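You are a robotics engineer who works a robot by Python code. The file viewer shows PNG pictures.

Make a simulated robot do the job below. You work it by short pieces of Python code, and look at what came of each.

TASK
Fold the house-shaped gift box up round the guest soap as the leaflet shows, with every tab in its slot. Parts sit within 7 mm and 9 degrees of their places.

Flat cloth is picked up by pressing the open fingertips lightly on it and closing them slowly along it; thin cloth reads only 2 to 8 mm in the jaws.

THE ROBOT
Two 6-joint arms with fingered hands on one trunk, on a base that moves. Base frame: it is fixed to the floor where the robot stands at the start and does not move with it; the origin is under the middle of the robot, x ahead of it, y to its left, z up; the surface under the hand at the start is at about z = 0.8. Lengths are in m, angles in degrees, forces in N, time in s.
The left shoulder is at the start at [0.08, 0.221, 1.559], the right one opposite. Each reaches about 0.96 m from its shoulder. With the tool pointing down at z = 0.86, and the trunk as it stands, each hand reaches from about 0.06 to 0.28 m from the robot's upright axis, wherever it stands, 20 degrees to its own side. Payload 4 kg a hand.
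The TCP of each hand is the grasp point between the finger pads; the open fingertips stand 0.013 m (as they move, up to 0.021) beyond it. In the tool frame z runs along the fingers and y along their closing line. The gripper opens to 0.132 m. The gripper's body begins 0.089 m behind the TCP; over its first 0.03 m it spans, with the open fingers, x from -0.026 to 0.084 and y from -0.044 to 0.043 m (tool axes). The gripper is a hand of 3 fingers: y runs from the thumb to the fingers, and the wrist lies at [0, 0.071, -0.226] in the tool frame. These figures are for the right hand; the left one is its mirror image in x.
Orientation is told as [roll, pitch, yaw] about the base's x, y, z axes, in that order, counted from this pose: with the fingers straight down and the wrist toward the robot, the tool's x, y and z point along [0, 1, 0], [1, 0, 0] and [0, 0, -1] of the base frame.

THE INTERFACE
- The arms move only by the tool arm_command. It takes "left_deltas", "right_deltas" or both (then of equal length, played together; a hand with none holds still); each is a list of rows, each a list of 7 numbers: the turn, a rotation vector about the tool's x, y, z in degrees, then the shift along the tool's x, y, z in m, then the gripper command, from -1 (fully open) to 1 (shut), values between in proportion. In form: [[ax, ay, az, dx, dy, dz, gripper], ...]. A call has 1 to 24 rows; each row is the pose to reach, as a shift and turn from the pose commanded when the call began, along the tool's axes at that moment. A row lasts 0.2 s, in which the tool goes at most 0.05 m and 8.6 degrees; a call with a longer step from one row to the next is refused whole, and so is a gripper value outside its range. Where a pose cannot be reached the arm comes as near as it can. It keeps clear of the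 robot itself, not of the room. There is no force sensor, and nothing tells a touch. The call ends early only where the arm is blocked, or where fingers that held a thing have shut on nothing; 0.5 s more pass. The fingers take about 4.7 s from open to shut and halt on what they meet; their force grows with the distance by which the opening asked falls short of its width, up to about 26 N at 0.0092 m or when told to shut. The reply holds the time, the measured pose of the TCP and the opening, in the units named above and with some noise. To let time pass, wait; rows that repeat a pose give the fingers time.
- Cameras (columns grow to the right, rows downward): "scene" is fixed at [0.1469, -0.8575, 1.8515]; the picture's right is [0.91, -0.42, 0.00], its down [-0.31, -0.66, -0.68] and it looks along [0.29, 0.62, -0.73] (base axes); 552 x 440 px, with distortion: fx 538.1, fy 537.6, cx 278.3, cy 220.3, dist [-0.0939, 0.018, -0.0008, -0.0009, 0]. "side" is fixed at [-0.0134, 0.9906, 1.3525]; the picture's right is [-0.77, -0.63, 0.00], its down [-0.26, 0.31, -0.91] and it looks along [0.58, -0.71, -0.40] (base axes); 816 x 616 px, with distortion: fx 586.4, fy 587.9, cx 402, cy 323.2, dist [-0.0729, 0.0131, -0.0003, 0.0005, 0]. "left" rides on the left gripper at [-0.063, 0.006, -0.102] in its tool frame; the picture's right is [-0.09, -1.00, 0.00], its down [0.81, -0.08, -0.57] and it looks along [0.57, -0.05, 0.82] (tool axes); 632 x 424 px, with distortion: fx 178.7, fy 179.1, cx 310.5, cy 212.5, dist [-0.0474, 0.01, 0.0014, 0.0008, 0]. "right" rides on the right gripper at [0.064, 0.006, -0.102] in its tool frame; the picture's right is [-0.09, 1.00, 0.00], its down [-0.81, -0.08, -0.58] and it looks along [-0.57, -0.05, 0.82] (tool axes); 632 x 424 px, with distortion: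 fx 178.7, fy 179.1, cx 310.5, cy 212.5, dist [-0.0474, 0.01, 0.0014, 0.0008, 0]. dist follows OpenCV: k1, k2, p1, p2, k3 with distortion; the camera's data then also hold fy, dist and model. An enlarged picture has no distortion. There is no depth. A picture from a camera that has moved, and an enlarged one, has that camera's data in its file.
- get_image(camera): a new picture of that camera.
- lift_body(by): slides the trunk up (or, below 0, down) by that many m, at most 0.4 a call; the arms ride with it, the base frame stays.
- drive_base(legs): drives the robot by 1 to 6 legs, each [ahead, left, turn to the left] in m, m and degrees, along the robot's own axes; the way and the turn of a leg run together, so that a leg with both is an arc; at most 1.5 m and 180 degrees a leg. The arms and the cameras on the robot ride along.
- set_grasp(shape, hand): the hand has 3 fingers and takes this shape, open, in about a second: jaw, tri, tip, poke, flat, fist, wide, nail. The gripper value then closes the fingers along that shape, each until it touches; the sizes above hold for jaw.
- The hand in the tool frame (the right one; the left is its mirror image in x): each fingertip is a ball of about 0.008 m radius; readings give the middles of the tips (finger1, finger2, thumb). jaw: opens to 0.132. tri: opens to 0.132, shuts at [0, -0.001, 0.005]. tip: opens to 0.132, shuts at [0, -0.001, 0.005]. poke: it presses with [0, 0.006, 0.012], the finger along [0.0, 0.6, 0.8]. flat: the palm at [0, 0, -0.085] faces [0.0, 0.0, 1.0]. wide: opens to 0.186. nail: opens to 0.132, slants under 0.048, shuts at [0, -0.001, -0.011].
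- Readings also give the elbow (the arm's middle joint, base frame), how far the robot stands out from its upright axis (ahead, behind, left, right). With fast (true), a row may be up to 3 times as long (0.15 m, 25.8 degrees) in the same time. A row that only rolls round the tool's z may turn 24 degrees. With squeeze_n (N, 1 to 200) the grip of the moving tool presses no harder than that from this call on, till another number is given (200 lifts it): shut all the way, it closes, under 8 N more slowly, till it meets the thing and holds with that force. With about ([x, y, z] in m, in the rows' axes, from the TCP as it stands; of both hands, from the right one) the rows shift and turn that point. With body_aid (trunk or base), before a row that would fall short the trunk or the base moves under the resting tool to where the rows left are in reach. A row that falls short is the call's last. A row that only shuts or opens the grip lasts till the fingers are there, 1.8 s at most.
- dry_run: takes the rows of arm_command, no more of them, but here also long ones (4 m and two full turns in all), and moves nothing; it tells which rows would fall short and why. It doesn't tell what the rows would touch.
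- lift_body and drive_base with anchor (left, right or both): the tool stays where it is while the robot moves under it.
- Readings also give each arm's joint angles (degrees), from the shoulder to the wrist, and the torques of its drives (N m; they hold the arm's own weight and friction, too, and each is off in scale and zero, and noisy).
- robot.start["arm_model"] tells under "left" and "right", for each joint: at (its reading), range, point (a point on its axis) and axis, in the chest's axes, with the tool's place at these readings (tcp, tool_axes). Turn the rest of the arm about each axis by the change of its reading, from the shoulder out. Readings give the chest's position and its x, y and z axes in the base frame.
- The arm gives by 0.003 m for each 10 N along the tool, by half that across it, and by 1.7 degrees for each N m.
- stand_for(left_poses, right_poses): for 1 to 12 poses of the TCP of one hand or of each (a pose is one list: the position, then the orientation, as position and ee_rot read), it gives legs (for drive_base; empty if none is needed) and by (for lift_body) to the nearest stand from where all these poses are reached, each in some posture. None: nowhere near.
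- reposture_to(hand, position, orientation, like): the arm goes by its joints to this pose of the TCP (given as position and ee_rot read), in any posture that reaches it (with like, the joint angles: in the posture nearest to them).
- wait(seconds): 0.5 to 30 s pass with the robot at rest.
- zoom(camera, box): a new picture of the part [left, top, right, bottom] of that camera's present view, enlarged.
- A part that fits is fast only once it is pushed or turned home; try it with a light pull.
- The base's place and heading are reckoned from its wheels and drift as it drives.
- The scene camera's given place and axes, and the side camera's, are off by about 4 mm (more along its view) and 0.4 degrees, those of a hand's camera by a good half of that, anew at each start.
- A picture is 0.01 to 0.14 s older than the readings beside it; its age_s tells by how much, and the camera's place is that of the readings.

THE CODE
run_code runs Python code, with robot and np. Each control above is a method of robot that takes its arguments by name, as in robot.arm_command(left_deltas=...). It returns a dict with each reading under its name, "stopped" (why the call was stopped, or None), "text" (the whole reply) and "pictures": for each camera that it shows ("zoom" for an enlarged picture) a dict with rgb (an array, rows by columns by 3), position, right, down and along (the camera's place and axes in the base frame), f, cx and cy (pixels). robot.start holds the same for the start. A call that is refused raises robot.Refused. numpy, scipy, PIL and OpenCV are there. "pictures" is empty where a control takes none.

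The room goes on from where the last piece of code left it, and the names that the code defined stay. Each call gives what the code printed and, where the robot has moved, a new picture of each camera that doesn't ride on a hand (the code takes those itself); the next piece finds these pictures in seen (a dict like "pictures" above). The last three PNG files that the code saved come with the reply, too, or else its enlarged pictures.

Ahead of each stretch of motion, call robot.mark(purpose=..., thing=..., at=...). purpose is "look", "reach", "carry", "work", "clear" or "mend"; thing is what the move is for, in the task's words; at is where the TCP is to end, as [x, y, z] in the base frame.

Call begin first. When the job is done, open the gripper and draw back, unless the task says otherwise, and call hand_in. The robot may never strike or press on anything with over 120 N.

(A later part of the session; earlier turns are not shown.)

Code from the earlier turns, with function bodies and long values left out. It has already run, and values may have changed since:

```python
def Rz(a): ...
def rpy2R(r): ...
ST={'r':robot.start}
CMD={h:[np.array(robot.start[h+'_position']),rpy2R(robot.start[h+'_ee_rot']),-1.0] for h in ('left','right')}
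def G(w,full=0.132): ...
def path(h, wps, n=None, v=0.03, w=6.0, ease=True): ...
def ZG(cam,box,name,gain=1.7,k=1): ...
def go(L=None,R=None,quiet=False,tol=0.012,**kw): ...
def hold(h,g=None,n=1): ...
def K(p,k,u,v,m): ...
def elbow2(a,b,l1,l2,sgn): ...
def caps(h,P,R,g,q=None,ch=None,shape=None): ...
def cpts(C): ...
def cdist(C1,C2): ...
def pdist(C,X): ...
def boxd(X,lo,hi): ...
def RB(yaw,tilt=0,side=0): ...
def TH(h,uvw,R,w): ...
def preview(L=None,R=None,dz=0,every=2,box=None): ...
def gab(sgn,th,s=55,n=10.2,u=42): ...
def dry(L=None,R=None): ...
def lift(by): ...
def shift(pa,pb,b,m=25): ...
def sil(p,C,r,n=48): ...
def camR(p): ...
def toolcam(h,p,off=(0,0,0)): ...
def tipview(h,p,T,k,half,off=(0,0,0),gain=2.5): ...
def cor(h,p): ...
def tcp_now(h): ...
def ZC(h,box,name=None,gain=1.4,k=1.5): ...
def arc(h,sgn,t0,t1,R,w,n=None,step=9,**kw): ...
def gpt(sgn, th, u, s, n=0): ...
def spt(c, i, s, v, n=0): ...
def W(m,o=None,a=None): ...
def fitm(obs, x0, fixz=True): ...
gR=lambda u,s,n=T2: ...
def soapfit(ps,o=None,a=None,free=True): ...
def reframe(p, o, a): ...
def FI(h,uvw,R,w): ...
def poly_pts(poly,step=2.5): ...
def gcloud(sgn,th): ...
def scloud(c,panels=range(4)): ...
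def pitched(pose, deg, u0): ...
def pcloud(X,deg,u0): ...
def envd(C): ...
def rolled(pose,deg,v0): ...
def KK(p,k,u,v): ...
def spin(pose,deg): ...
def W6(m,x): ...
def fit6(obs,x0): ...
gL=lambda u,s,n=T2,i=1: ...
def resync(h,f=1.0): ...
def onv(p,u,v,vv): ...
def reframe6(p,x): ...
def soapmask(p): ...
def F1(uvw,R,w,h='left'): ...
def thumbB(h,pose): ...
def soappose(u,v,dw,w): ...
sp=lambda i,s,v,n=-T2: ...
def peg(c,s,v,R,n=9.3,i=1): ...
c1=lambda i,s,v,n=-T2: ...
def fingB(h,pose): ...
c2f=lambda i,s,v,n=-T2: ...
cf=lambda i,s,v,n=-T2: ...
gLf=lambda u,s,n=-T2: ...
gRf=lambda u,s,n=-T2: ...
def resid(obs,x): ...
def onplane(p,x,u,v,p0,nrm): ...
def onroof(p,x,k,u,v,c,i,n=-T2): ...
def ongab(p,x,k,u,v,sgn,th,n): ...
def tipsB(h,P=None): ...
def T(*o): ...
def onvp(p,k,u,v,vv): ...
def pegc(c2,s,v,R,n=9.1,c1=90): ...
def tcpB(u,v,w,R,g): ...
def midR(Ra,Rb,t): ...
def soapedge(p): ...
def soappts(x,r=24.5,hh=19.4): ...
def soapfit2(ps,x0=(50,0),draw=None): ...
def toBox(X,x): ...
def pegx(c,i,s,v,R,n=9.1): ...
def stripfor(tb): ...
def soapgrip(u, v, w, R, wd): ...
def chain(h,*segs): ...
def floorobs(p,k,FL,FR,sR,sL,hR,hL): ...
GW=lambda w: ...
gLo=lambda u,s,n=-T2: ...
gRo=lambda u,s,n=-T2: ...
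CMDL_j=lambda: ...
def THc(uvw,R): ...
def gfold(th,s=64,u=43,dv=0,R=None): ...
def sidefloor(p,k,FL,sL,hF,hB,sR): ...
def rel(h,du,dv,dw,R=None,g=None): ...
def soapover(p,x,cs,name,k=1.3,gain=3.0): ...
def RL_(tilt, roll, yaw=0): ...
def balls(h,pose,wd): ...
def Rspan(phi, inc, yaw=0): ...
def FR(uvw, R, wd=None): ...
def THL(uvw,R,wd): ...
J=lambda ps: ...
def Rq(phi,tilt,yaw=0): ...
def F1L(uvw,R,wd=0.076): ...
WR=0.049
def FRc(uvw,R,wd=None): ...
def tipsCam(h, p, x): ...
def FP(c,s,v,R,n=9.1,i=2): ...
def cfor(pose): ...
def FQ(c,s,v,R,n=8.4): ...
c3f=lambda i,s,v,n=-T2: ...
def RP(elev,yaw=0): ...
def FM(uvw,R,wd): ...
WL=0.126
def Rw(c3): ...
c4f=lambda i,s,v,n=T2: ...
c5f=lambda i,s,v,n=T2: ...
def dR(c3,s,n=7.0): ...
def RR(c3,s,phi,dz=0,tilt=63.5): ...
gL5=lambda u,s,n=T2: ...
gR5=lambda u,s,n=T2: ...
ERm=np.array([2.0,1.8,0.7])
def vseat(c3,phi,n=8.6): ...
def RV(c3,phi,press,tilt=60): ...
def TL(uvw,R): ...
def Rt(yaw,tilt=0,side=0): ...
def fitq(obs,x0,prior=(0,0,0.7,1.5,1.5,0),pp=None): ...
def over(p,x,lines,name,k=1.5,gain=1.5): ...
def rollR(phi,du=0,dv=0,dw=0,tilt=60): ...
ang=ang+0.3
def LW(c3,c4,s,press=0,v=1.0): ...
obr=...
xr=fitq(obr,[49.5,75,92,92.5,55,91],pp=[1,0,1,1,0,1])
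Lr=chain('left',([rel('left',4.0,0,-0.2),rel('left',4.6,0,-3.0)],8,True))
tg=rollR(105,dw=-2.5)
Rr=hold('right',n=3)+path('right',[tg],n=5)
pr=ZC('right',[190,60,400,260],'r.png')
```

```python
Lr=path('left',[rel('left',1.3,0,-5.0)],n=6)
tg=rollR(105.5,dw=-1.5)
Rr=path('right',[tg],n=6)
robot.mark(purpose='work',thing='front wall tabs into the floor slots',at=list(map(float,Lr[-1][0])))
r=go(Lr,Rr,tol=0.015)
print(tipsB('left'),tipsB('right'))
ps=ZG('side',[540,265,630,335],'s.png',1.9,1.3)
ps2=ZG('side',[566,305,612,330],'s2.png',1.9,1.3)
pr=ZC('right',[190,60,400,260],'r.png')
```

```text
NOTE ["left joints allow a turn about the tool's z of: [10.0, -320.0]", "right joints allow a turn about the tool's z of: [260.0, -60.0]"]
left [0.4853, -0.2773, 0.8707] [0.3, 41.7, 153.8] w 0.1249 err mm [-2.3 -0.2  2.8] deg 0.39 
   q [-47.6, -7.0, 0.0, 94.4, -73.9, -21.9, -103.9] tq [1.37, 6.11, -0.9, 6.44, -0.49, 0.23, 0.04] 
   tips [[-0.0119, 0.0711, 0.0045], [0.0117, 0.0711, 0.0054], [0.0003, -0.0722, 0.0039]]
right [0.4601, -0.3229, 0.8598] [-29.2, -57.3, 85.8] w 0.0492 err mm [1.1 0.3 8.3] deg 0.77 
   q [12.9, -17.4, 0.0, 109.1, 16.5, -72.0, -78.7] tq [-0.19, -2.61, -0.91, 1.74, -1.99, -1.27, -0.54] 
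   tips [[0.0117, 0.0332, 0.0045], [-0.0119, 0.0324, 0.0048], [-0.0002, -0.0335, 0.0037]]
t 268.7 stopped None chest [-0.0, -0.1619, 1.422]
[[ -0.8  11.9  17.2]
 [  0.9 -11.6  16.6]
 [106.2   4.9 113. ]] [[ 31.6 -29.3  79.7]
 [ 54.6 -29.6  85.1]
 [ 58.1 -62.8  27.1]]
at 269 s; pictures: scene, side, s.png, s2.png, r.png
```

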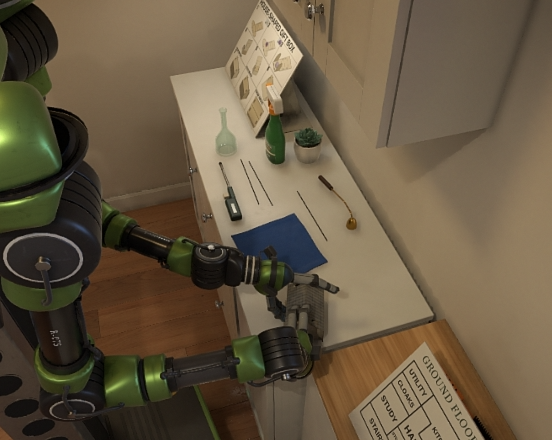

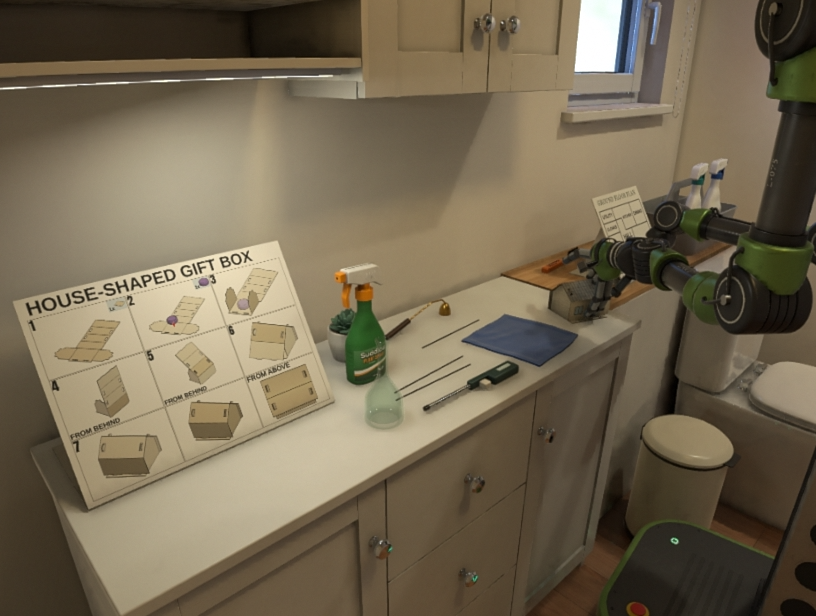

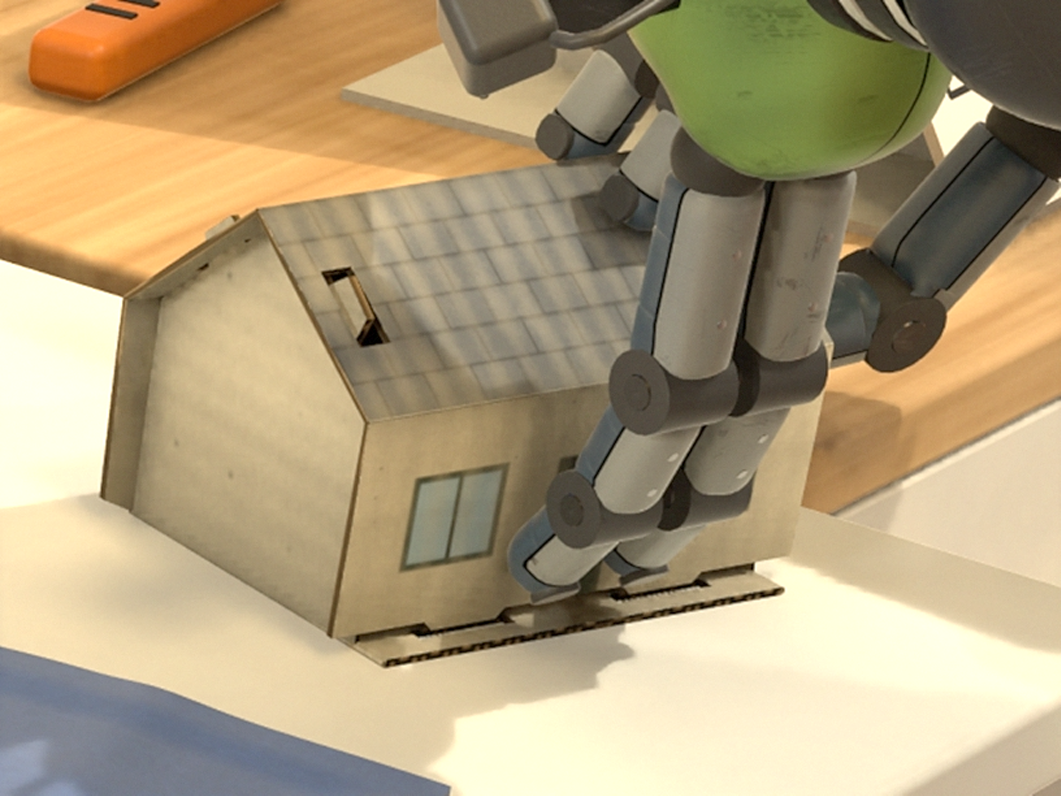

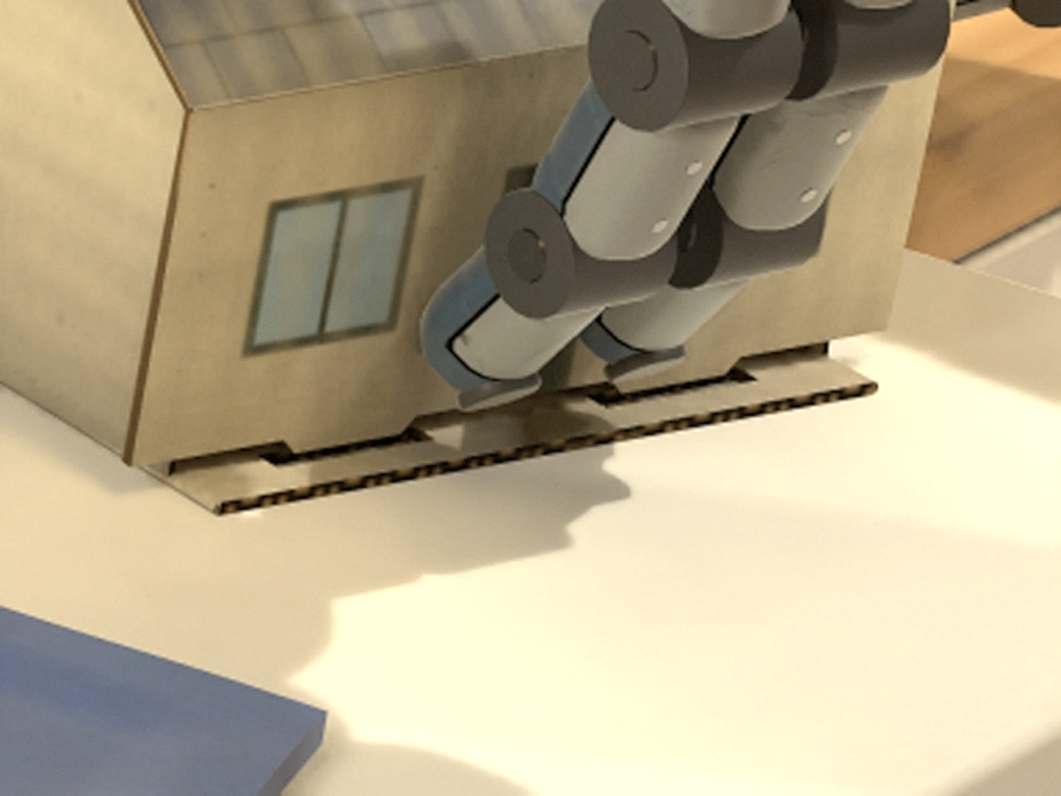

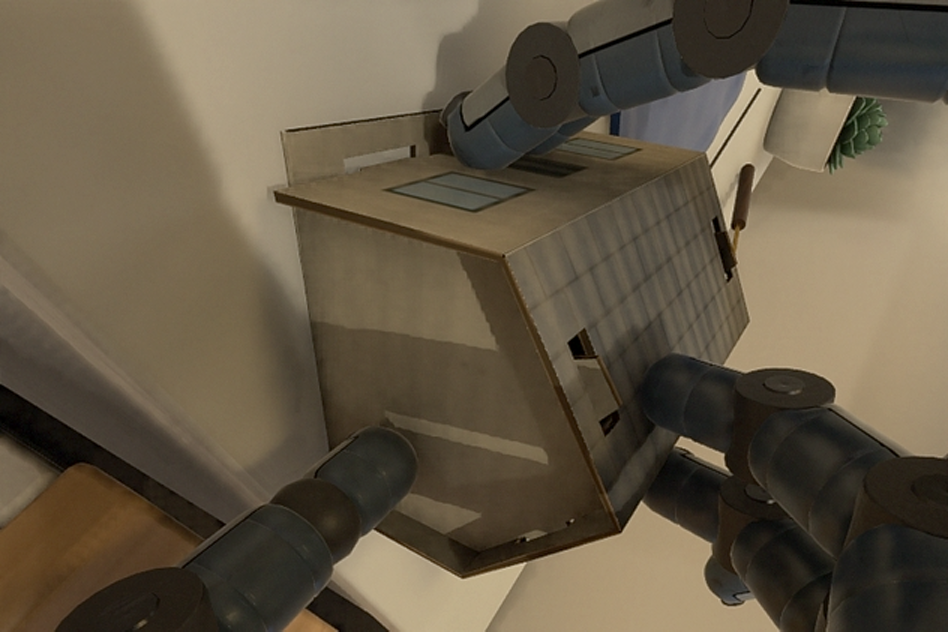

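```python
obr=[K(pr,1.5,274,191,c5f(3,48.7,-57.6,0.75)),K(pr,1.5,506,255,c5f(2,51.7,-57.6,0.75)),K(pr,1.5,622,531,c5f(1,51.7,-57.6,0.75)),K(pr,1.5,461,578,c5f(0,49.8,-57.6,0.75)),K(pr,1.5,284,130,[0,-50,0])]
xr=fitq(obr,[49.5,75,92,92.5,55,90.7],pp=[1,0,1,1,0,1]);resid(obr,xr)
cc=[xr[11],xr[6],xr[7],xr[10]];print(spt(cc,3,50.9,0),tipsCam('right',pr,xr))
print(balls('right',CMD['right'],WR))
def RS(s,press,phi,tilt,v=-28): return FR(spt(cc,2,s,v,8.0)-ERm*[0.5,0.5,1]-[0,0,press],Rq(phi,tilt))
w1,w2,w3=RS(13,2.0,106,60),RS(41,1.8,118,55),RS(41,9,118,55)
Rr=chain('right',([w1],2,False),([w2],7,True),([w3],6,True))
Lr=path('left',[rel('left',-2.0,0,2.0)],n=2);Lr=Lr+[Lr[-1]]*(len(Rr)-2)
preview(J(Lr),Rr,box=W(np.r_[scloud(cc),gcloud(1,92),gcloud(-1,92.5)]),every=1)
for p in Rr: print(balls('right',p,WR).tolist())
dry(Lr,Rr)
```

```text
dO [-0.5 -2.  -1.2] rpy [-0.  -0.5  0.1] par [49.3 76.8 92.  92.5 57.4 90.3] res 0.8
[-0.8  0.2] [ 0.4 -0.2] [-0.2  0.5] [ 0.1 -0.5] [ 0.6 -0. ] 
[9.1237 0.     1.1395] [[ 32.4 -28.   79.7]
 [ 55.4 -28.3  85. ]
 [ 58.4 -61.5  26.9]]
[[ 53.7 -29.8  76.7]
 [ 30.6 -29.8  70.2]
 [ 57.2 -63.4  19.3]]
0 L[  94.  -75.  -22. -103.] e0 R[109.  15. -72. -78.] e0 LR(37, fingm, fing) L((7.9), fing, counter) R((16.1), thumb, counter) sign112 boxL((-2.1), fing) boxR((-4.9), fing)
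1 L[  94.  -75.  -22. -103.] e0 R[110.  15. -72. -78.] e0 LR(38, fingp, fing) L((8.9), fing, counter) R((20.4), thumb, counter) sign113 boxL((-1.0), fing) boxR((-2.0), fing)
2 L[  94.  -75.  -22. -103.] e0 R[110.  15. -71. -78.] e0 LR(37, fingp, fing) L((8.9), fing, counter) R((19.9), thumb, counter) sign115 boxL((-1.0), fing) boxR((-3.4), fing)
3 L[  94.  -75.  -22. -103.] e0 R[111.  13. -69. -77.] e0 LR(33, fingm, fing) L((8.9), fing, counter) R((18.7), thumb, counter) sign120 boxL((-1.0), fing) boxR((-7.0), fing)
4 L[  94.  -75.  -22. -103.] e0 R[111.  11. -66. -76.] e0 LR(28, fingm, fing) L((8.9), fing, counter) R((17.4), thumb, counter) sign124 boxL((-1.0), fing) boxR((-7.6), fing)
5 L[  94.  -75.  -22. -103.] e0 R[112.   9. -63. -74.] e0 LR(24, fingm, fing) L((8.9), fing, counter) R((16.2), thumb, counter) sign129 boxL((-1.0), fing) boxR((-6.9), fing)
6 L[  94.  -75.  -22. -103.] e0 R[113.   7. -60. -73.] e0 LR(20, fingm, fing) L((8.9), fing, counter) R((15.0), thumb, counter) sign134 boxL((-1.0), fing) boxR((-5.9), fing)
7 L[  94.  -75.  -22. -103.] e0 R[113.   4. -58. -71.] e0 LR(16, fingm, fing) L((8.9), fing, counter) R((13.9), thumb, counter) sign138 boxL((-1.0), fing) boxR((-5.0), fing)
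8 L[  94.  -75.  -22. -103.] e0 R[113.   3. -57. -70.] e0 LR(14, fingm, fing) L((8.9), fing, counter) R((13.5), thumb, counter) sign139 boxL((-1.0), fing) boxR((-5.3), fing)
9 L[  94.  -75.  -22. -103.] e0 R[113.   3. -57. -70.] e0 LR(14, fingm, fing) L((8.9), fing, counter) R((12.9), thumb, counter) sign139 boxL((-1.0), fing) boxR((-5.8), fing)
10 L[  94.  -75.  -22. -103.] e0 R[113.   3. -56. -70.] e0 LR(14, fingm, fing) L((8.9), fing, counter) R((11.4), thumb, counter) sign138 boxL((-1.0), fing) boxR((-6.6), fing)
11 L[  94.  -75.  -22. -103.] e0 R[112.   3. -56. -70.] e0 LR(13, fingm, fing) L((8.9), fing, counter) R((9.9), thumb, counter) sign138 boxL((-1.0), fing) boxR((-6.5), fing)
12 L[  94.  -75.  -22. -103.] e0 R[112.   3. -56. -70.] e0 LR(13, fingm, fing) L((8.9), fing, counter) R((8.4), thumb, counter) sign138 boxL((-1.0), fing) boxR((-6.9), fing)
13 L[  94.  -75.  -22. -103.] e0 R[112.   3. -56. -70.] e0 LR(13, fingm, fing) L((8.9), fing, counter) R((6.9), thumb, counter) sign138 boxL((-1.0), fing) boxR((-7.5), fing)
14 L[  94.  -75.  -22. -103.] e0 R[112.   3. -56. -70.] e0 LR(12, fingm, fing) L((8.9), fing, counter) R((6.3), thumb, counter) sign138 boxL((-1.0), fing) boxR((-7.3), fing)
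[[54.0, -29.3, 80.9], [30.9, -29.3, 74.4], [57.7, -63.0, 23.6]]
[[54.3, -28.9, 85.2], [31.2, -28.9, 78.6], [58.2, -62.5, 27.9]]
[[52.7, -28.9, 84.5], [29.7, -28.9, 77.6], [57.4, -62.8, 27.4]]
[[48.6, -28.9, 82.6], [25.9, -28.9, 74.9], [55.1, -63.6, 26.2]]
[[44.2, -28.9, 80.6], [21.8, -28.9, 72.0], [52.6, -64.5, 24.9]]
[[39.8, -28.9, 78.5], [17.8, -28.9, 69.1], [50.1, -65.3, 23.7]]
[[35.5, -28.9, 76.3], [13.8, -28.9, 66.1], [47.5, -66.2, 22.5]]
[[31.4, -28.9, 74.3], [10.1, -28.9, 63.3], [45.1, -67.0, 21.4]]
[[29.9, -28.9, 73.5], [8.7, -28.9, 62.2], [44.2, -67.3, 21.0]]
[[29.9, -28.9, 72.9], [8.7, -28.9, 61.6], [44.2, -67.3, 20.4]]
[[29.9, -28.9, 71.4], [8.7, -28.9, 60.1], [44.2, -67.3, 18.9]]
[[29.9, -28.9, 69.9], [8.7, -28.9, 58.6], [44.2, -67.3, 17.4]]
[[29.9, -28.9, 68.4], [8.7, -28.9, 57.1], [44.2, -67.3, 15.9]]
[[29.9, -28.9, 66.9], [8.7, -28.9, 55.6], [44.2, -67.3, 14.4]]
[[29.9, -28.9, 66.3], [8.7, -28.9, 55.0], [44.2, -67.3, 13.8]]
at 269 s; pictures: scene, side
```

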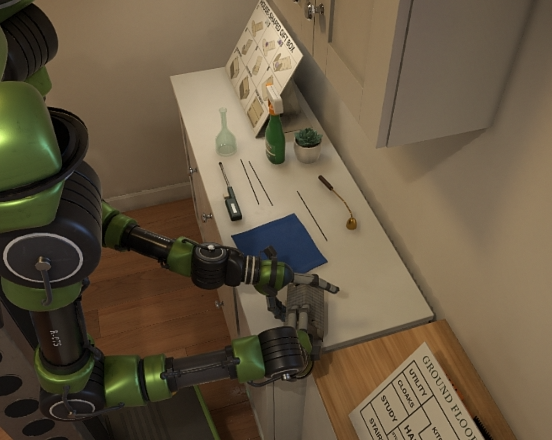

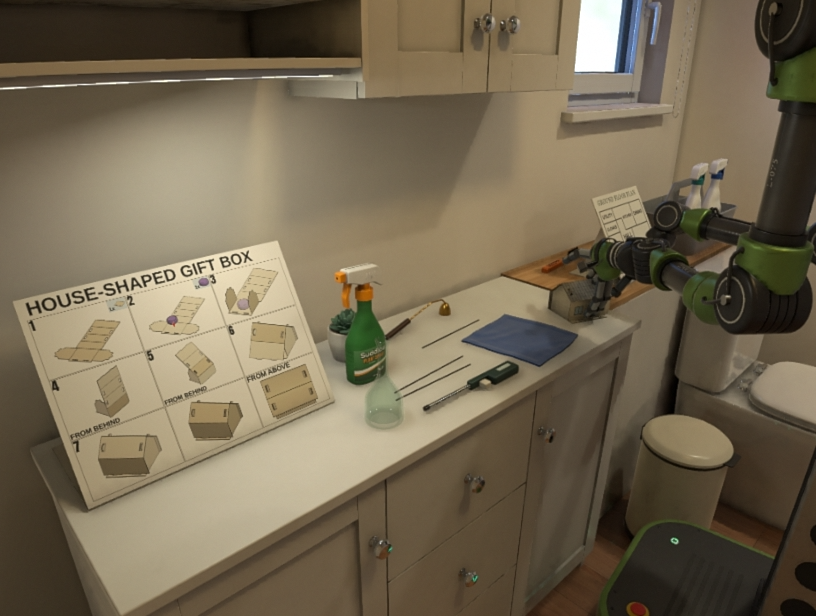

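```python
w1,w2=RS(13,2.6,106,60),RS(40,2.2,117,55)
w3=RS(40,9,117,55);w3=(w3[0]+Rz(ang)@[0.002,0,0],w3[1],w3[2])
Rr=chain('right',([w1],2,False),([w2],7,True),([w3],6,True))
Lr=path('left',[rel('left',-2.5,0,1.5)],n=2,ease=False);Lr=Lr+[Lr[-1]]*(len(Rr)-2)
robot.mark(purpose='work',thing='roof and front wall tabs pressed home',at=list(map(float,Rr[-1][0])))
r=go(Lr,Rr,tol=0.015)
print(tipsB('left'),tipsB('right'))
ps=ZG('side',[540,265,630,335],'s.png',1.9,1.3)
ps2=ZG('side',[566,305,612,330],'s2.png',1.9,1.3)
pr=ZC('right',[190,60,400,260],'r.png')
```

```text
NOTE ["left joints allow a turn about the tool's z of: [10.0, -320.0]", "right joints allow a turn about the tool's z of: [230.0, -50.0]"]
left [0.4807, -0.2743, 0.8693] [-0.3, 41.5, 153.4] w 0.1244 err mm [-4.7  1.6 -0.1] deg 0.56 
   q [-47.9, -7.6, 0.0, 94.8, -74.0, -22.0, -104.0] tq [0.94, 7.98, -0.74, 8.22, -0.4, 0.91, 0.29] 
   tips [[-0.0116, 0.0721, 0.0042], [0.0119, 0.0735, 0.0035], [0.0003, -0.0722, 0.0039]]
right [0.4516, -0.3204, 0.8607] [-44.1, -49.4, 94.5] w 0.0488 err mm [ 7.2 -3.9 18. ] deg 3.29 
   q [6.9, -24.1, 0.0, 113.1, 7.0, -57.5, -71.4] tq [-5.49, -19.96, -0.98, -12.92, -3.91, -7.16, -3.53] 
   tips [[0.0118, 0.0336, 0.005], [-0.0128, 0.0331, 0.0061], [-0.0002, -0.0335, 0.0037]]
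t 272.4 stopped None chest [-0.0002, -0.1632, 1.4232]
Traceback (most recent call last):
  File "code187", line 7, in <module>
    r=go(Lr,Rr,tol=0.015)
  File "code24", line 16, in go
    show(r,hs);raise Short(str(r['stopped']))
               ^^^^^^^^^^^^^^^^^^^^^^^^^^^^^^
Short: None
at 272 s; pictures: scene, side
```

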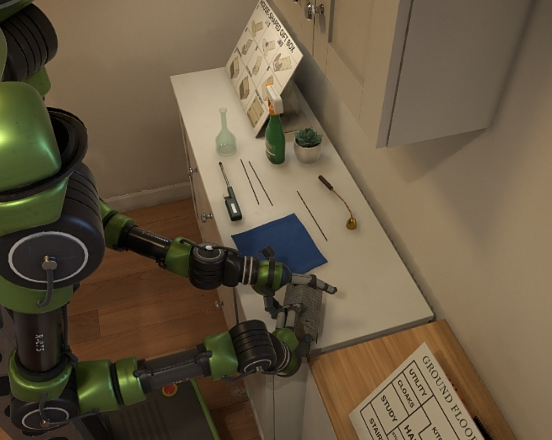

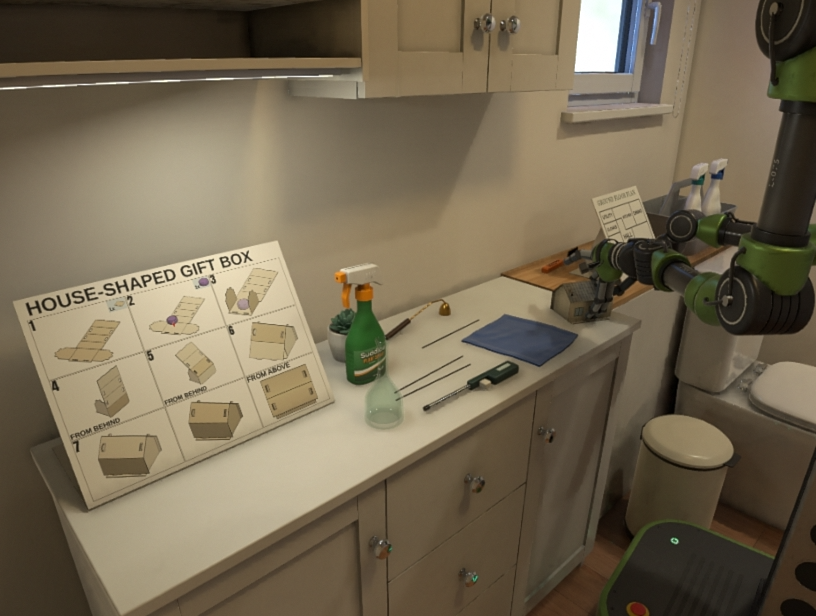

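```python
print(tipsB('left'),tipsB('right'))
ps=ZG('side',[540,265,630,335],'s.png',1.9,1.3)
ps2=ZG('side',[570,305,616,330],'s2.png',1.9,1.3)
pr=ZC('right',[190,60,400,260],'r.png')
```

```text
[[ -7.4  12.4  15.6]
 [ -7.9 -11.2  15.1]
 [100.9   5.  111.4]] [[ 20.  -28.6  75.7]
 [ 42.4 -29.   86. ]
 [ 54.4 -66.6  30.8]]
at 272 s; pictures: s.png, s2.png, r.png
```

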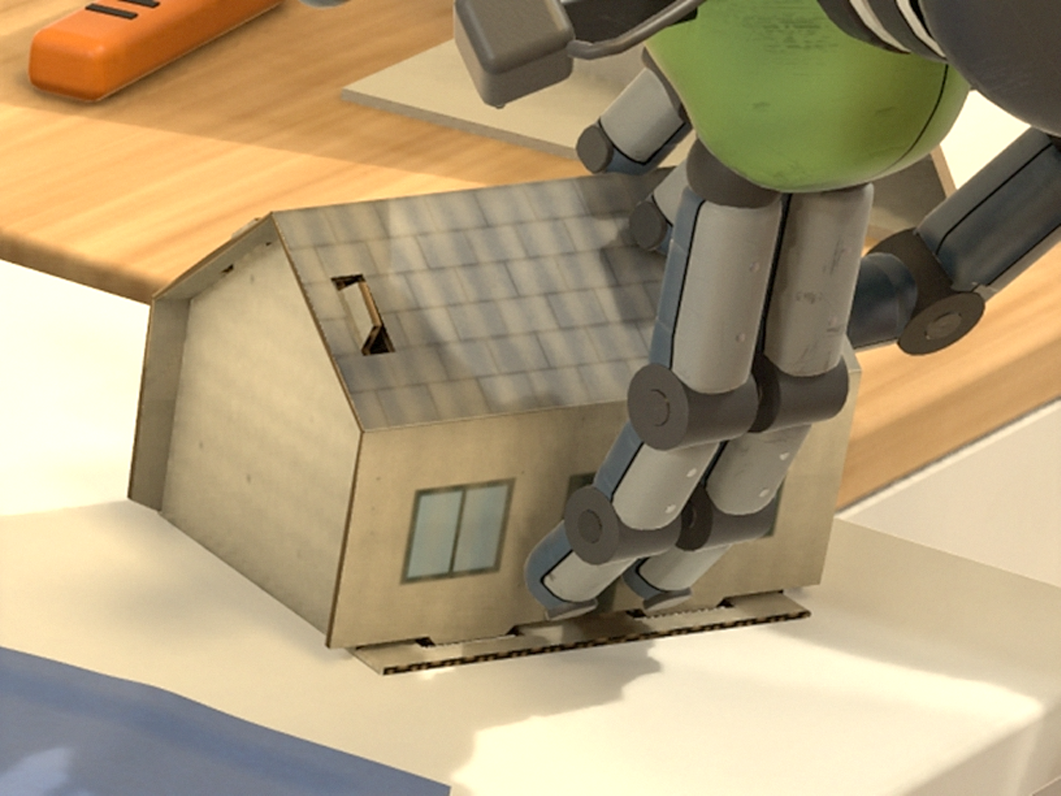

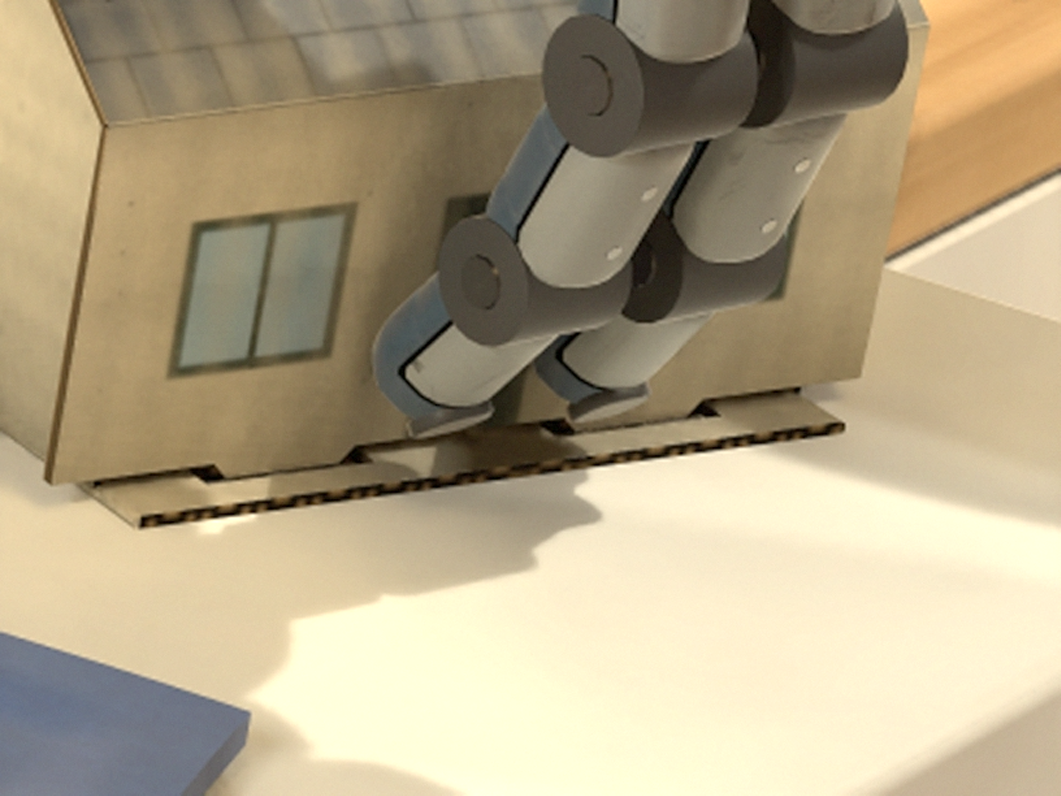

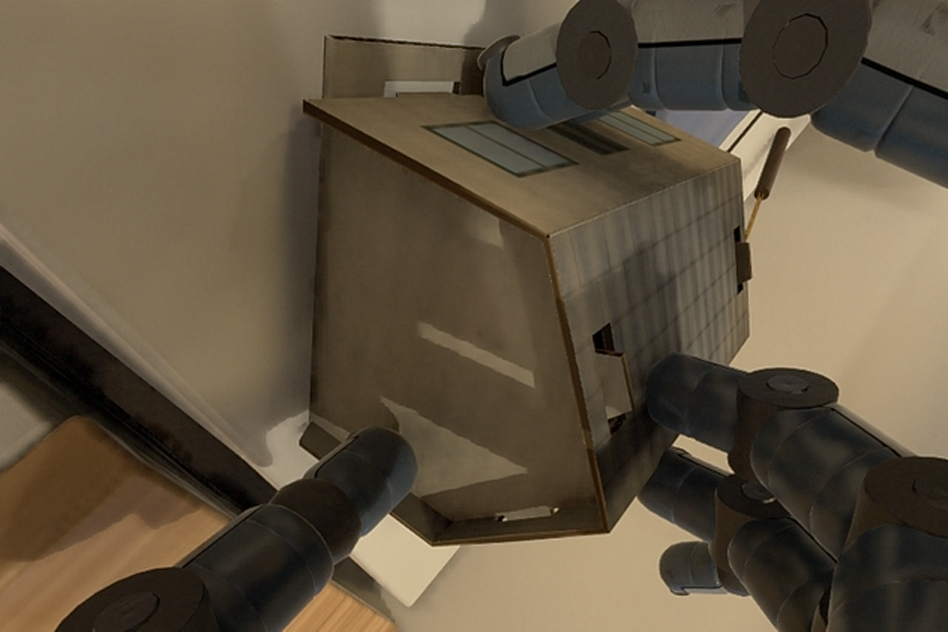

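```python
obr=[K(pr,1.5,303,99,c5f(3,48.7,-57.6,0.75)),K(pr,1.5,550,235,c5f(2,51.7,-57.6,0.75)),K(pr,1.5,610,533,c5f(1,51.7,-57.6,0.75)),K(pr,1.5,431,546,c5f(0,49.8,-57.6,0.75)),K(pr,1.5,325,37,[0,-50,0]),K(pr,1.5,299,441,c5f(0,0,-57.6,0.75)),K(pr,1.5,741,158,c5f(2,51.7,57.6,0.75)),K(pr,1.5,750,334,c5f(1,51.7,57.6,0.75))]
xr=fitq(obr,[49.5,78,92,92.5,55,90.7],pp=[1,0,1,1,0,1]);resid(obr,xr)
cc=[xr[11],xr[6],xr[7],xr[10]];print(spt(cc,3,50.9,0),tipsCam('right',pr,xr))
obs=[K(ps,1.3,330,647,c5f(3,48.7,57.6,0.75)),K(ps,1.3,364,430,c5f(2,51.7,57.6,0.75)),K(ps,1.3,272,211,c5f(1,51.7,57.6,0.75)),K(ps,1.3,152,297,c5f(0,49.8,57.6,0.75)),K(ps,1.3,128,497,c5f(0,0,57.6,0.75)),K(ps,1.3,384,668,[0,50,0]),K(ps,1.3,810,611,[0,-50,0]),K(ps,1.3,820,584,c5f(3,48.7,-57.6,0.75)),K(ps,1.3,861,367,c5f(2,51.7,-57.6,0.75))]
xs=fitq(obs,[49.5,78,92,92.5,55,90.7],prior=(0.05,0.05,0.05,1.5,1.5,0),pp=[1,0,1,1,0,1]);resid(obs,xs)
print(spt([xs[11],xs[6],xs[7],xs[10]],3,50.9,0))
pr2=ZC('right',[250,62,320,112],'r2.png',2.2)
ps2=ZG('side',[570,315,590,327],'s2.png',1.9,1.3)
```

```text
dO [-7.   1.  -1.2] rpy [ 0.2 -1.8 -4.2] par [50.2 77.  92.  92.5 55.  89.5] res 4.6
[-0.8  0. ] [0.1 0.6] [ 0.5 -1. ] [2.8 0.2] [0.6 1.4] [-4.6 -2.5] [ 0.9 -0.2] [0.7 0.7] 
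[8.1379 0.     0.7134] [[ 32.5 -27.1  77.4]
 [ 55.2 -25.9  87. ]
 [ 68.2 -62.7  31.5]]
dO [-10.5   3.1   5.9] rpy [-0.4 -1.6 -5. ] par [50.  77.4 92.  92.5 54.6 90.2] res 7.0
[-0.2  1.9] [0.4 0.2] [ 1.3 -1.3] [ 2.4 -4.7] [0.4 7. ] [-2.5  0. ] [-2.1 -1.5] [-0.3 -1.3] [ 0.6 -0.2] 
[ 8.0987  0.     -0.2781]
at 272 s; pictures: r2.png, s2.png
```

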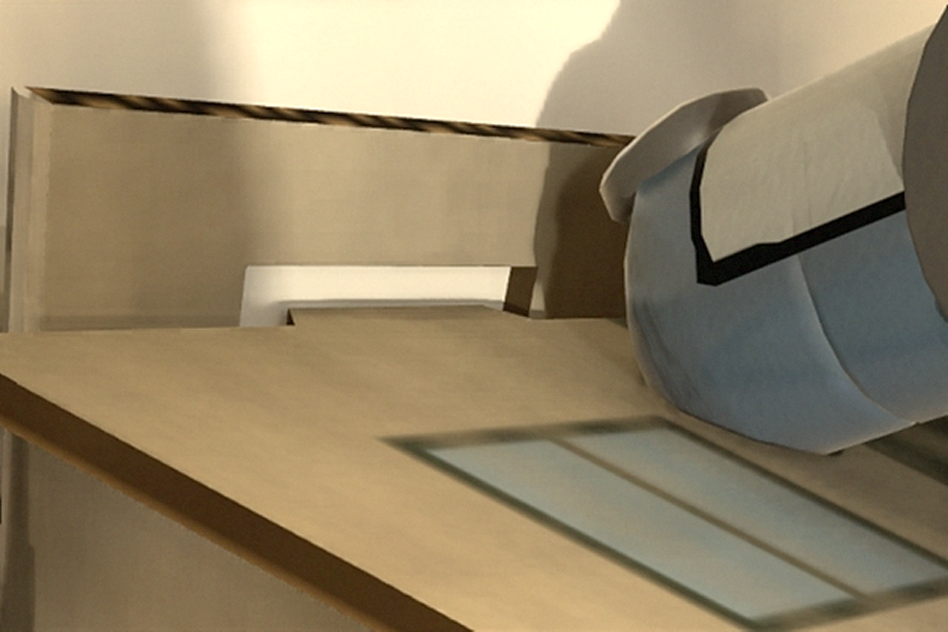

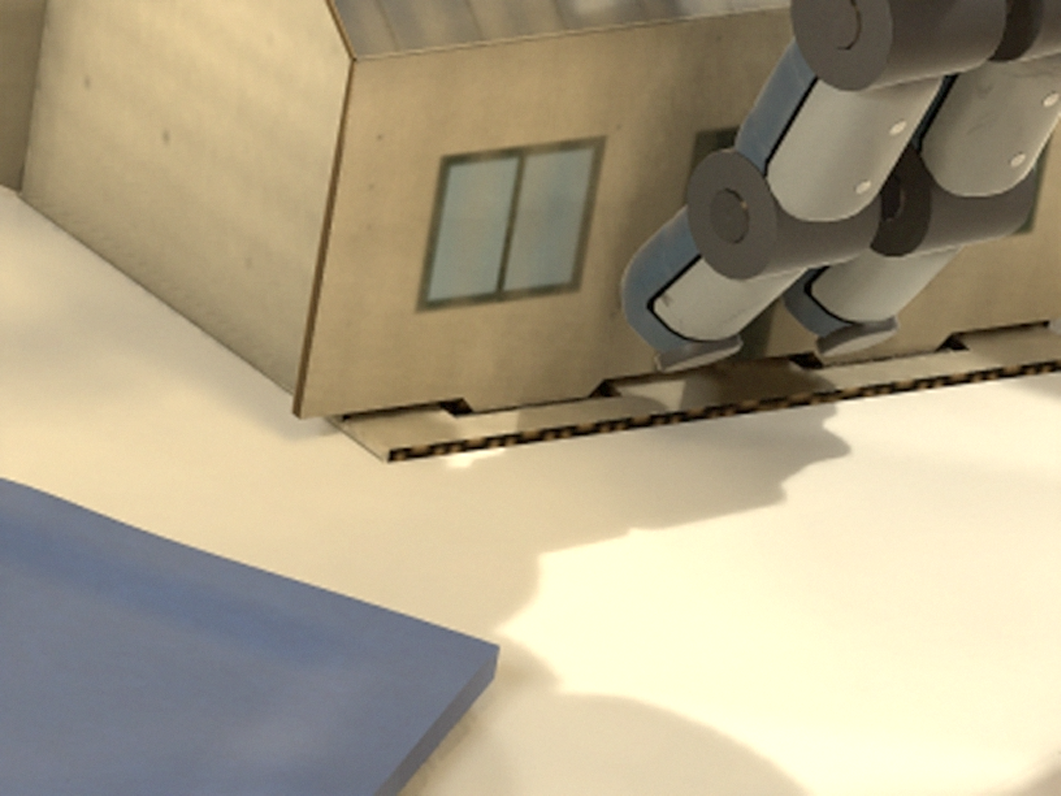

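```python
r0=ST['r']
Pr_=np.array(r0['right_position']);Rr_=rpy2R(r0['right_ee_rot'])
Rr=path('right',[(Pr_-[0.0005,0,0.0005],Rr_,None)],n=6)
Lr=path('left',[rel('left',-6.0,0,0)],n=6)
robot.mark(purpose='work',thing='gift box: ease off to check that the tabs hold',at=list(map(float,Rr[-1][0])))
r=go(Lr,Rr,tol=0.02)
print(tipsB('left'),tipsB('right'))
ps=ZG('side',[540,265,630,335],'s.png',1.9,1.3)
ps2=ZG('side',[570,305,616,330],'s2.png',1.9,1.3)
pr=ZC('right',[190,60,400,260],'r.png')
```

```text
NOTE ["left joints allow a turn about the tool's z of: [10.0, -320.0]", "right joints allow a turn about the tool's z of: [230.0, -50.0]"]
left [0.4787, -0.2725, 0.8681] [-0.1, 41.8, 153.6] w 0.1243 err mm [-1.4  0.5 -1.3] deg 0.22 
   q [-48.3, -8.3, 0.0, 95.4, -75.4, -22.4, -102.6] tq [0.02, 7.25, -1.12, 8.51, -0.55, 0.56, 0.24] 
   tips [[-0.012, 0.0709, 0.005], [0.0123, 0.0687, 0.0052], [0.0003, -0.0722, 0.0039]]
right [0.4519, -0.3208, 0.866] [-44.8, -49.7, 94.6] w 0.0452 err mm [ 0.8 -0.4  5.8] deg 0.7 
   q [6.7, -24.5, 0.0, 114.0, 7.1, -57.6, -70.8] tq [-0.05, -5.38, -1.49, 1.82, -1.7, -1.61, -0.77] 
   tips [[0.0123, 0.0276, 0.0047], [-0.0113, 0.0258, 0.003], [-0.0001, -0.0329, 0.0044]]
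t 274.3 stopped None chest [0.0012, -0.1622, 1.4221]
[[ -8.4  13.2  14.3]
 [ -5.5 -11.   15.6]
 [ 98.    5.8 110.5]] [[ 22.2 -32.3  76.5]
 [ 43.3 -35.9  86.6]
 [ 54.8 -65.8  36.1]]
at 274 s; pictures: scene, side, s.png, s2.png, r.png
```

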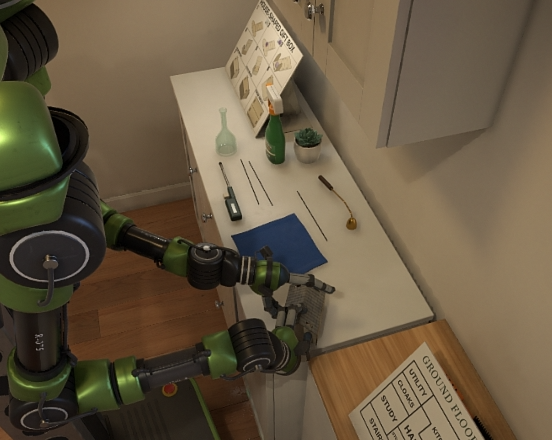

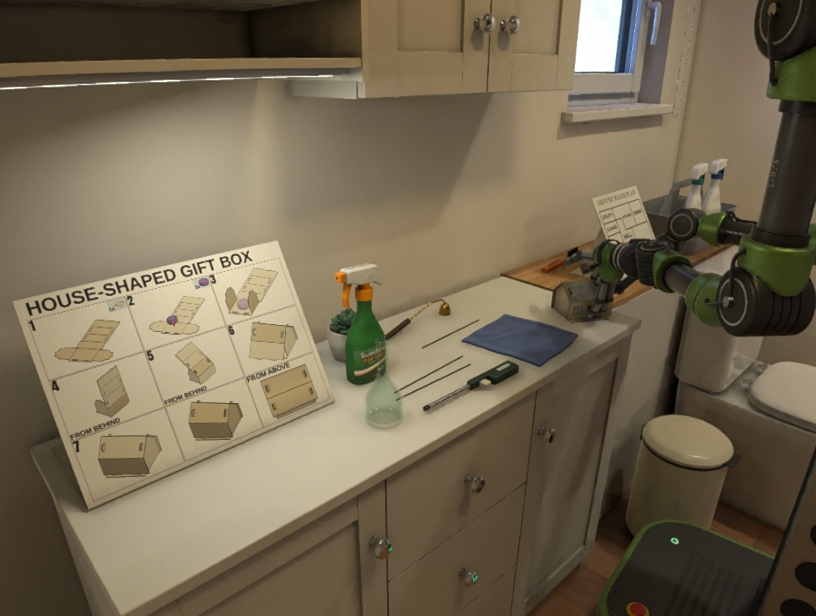

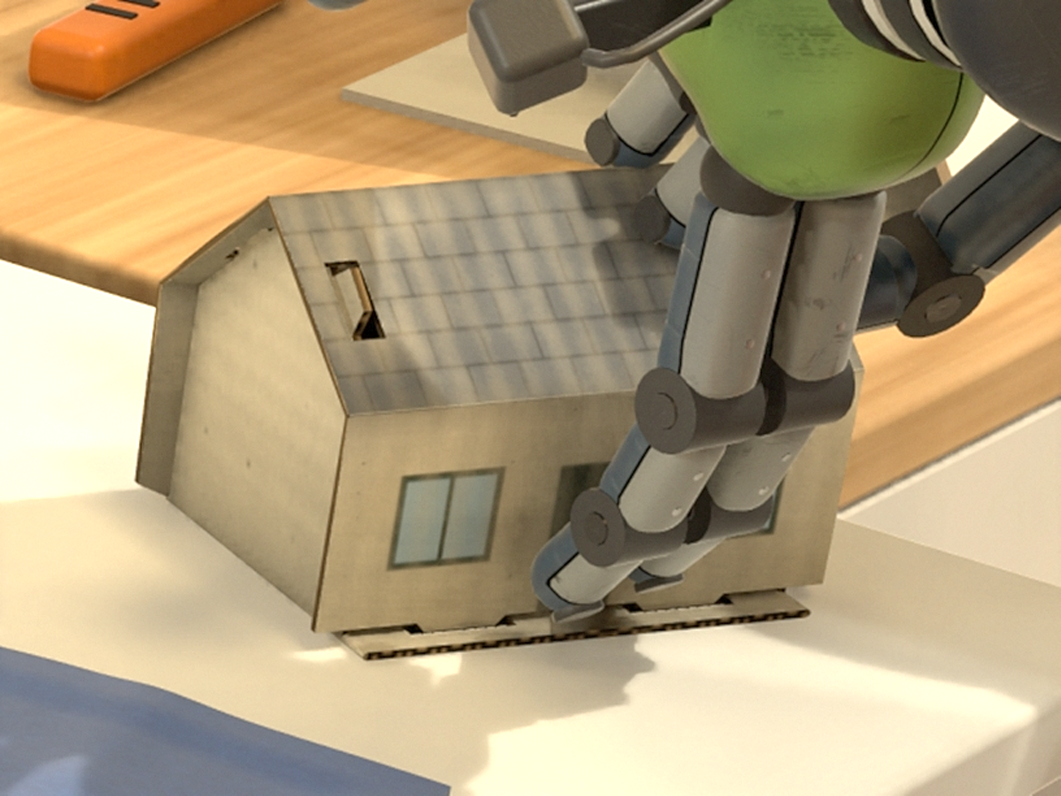

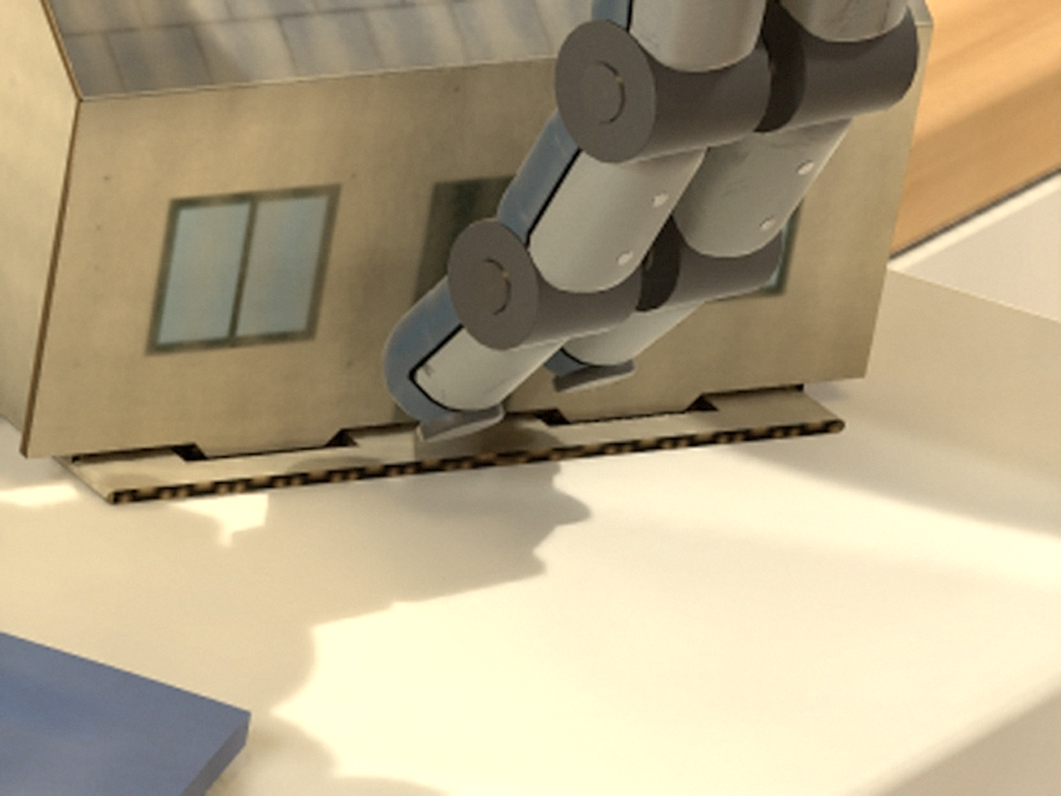

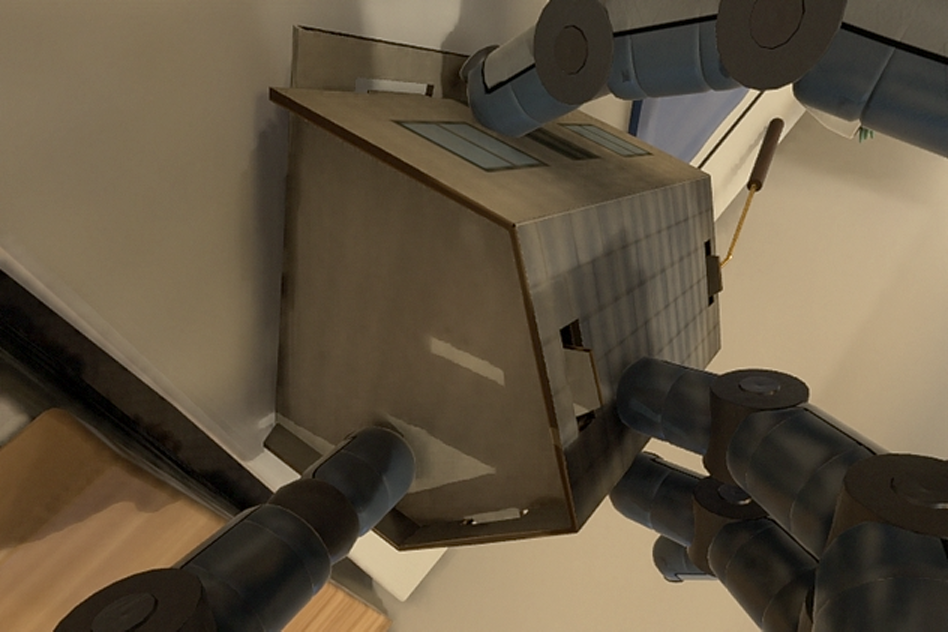

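```python
Lr=path('left',[rel('left',-12,0,9,g=GW(WL+0.012))],n=4,ease=False);Lr=Lr+[Lr[-1]]*3
Rr=chain('right',([rel('right',0,0,1.5,g=G(WR+0.008))],2,False),([rel('right',-2,-3,9,g=G(WR+0.016))],5,True))
robot.mark(purpose='clear',thing='gift box',at=list(map(float,Rr[-1][0])))
r=go(Lr,Rr,tol=0.02)
print(tipsB('left'),tipsB('right'))
ps=ZG('side',[540,265,630,335],'s.png',1.9,1.3)
ps2=ZG('side',[570,305,616,330],'s2.png',1.9,1.3)
pr=ZC('right',[190,60,400,260],'r.png')
```

```text
NOTE ["left joints allow a turn about the tool's z of: [10.0, -320.0]", "right joints allow a turn about the tool's z of: [230.0, -50.0]"]
left [0.4691, -0.2673, 0.8808] [0.1, 42.1, 153.8] w 0.1384 err mm [-0.5 -0.1  2.4] deg 0.13 
   q [-48.9, -10.2, 0.0, 98.9, -72.9, -23.4, -105.2] tq [1.19, 4.41, -1.65, 6.53, -0.37, 0.3, 0.15] 
   tips [[-0.0118, 0.0772, 0.0031], [0.0122, 0.0766, 0.0046], [0.0, -0.0785, 0.0012]]
right [0.4486, -0.3224, 0.8693] [-44.2, -49.5, 94.4] w 0.0642 err mm [ 0.7 -0.3  0.1] deg 0.21 
   q [7.4, -24.9, 0.0, 115.1, 7.3, -58.7, -71.8] tq [-0.03, -0.08, -1.06, 8.69, 0.18, 0.4, 0.12] 
   tips [[0.0118, 0.04, 0.0054], [-0.0119, 0.0404, 0.0048], [-0.0004, -0.0423, 0.0036]]
t 276.0 stopped None chest [0.0013, -0.1619, 1.421]
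[[-25.   12.5  23.9]
 [-22.4 -11.4  23.2]
 [ 89.7   6.3 129.7]] [[ 16.2 -28.   89.1]
 [ 37.  -29.4 100.4]
 [ 56.  -74.7  32.8]]
at 276 s; pictures: scene, side, s.png, s2.png, r.png
```

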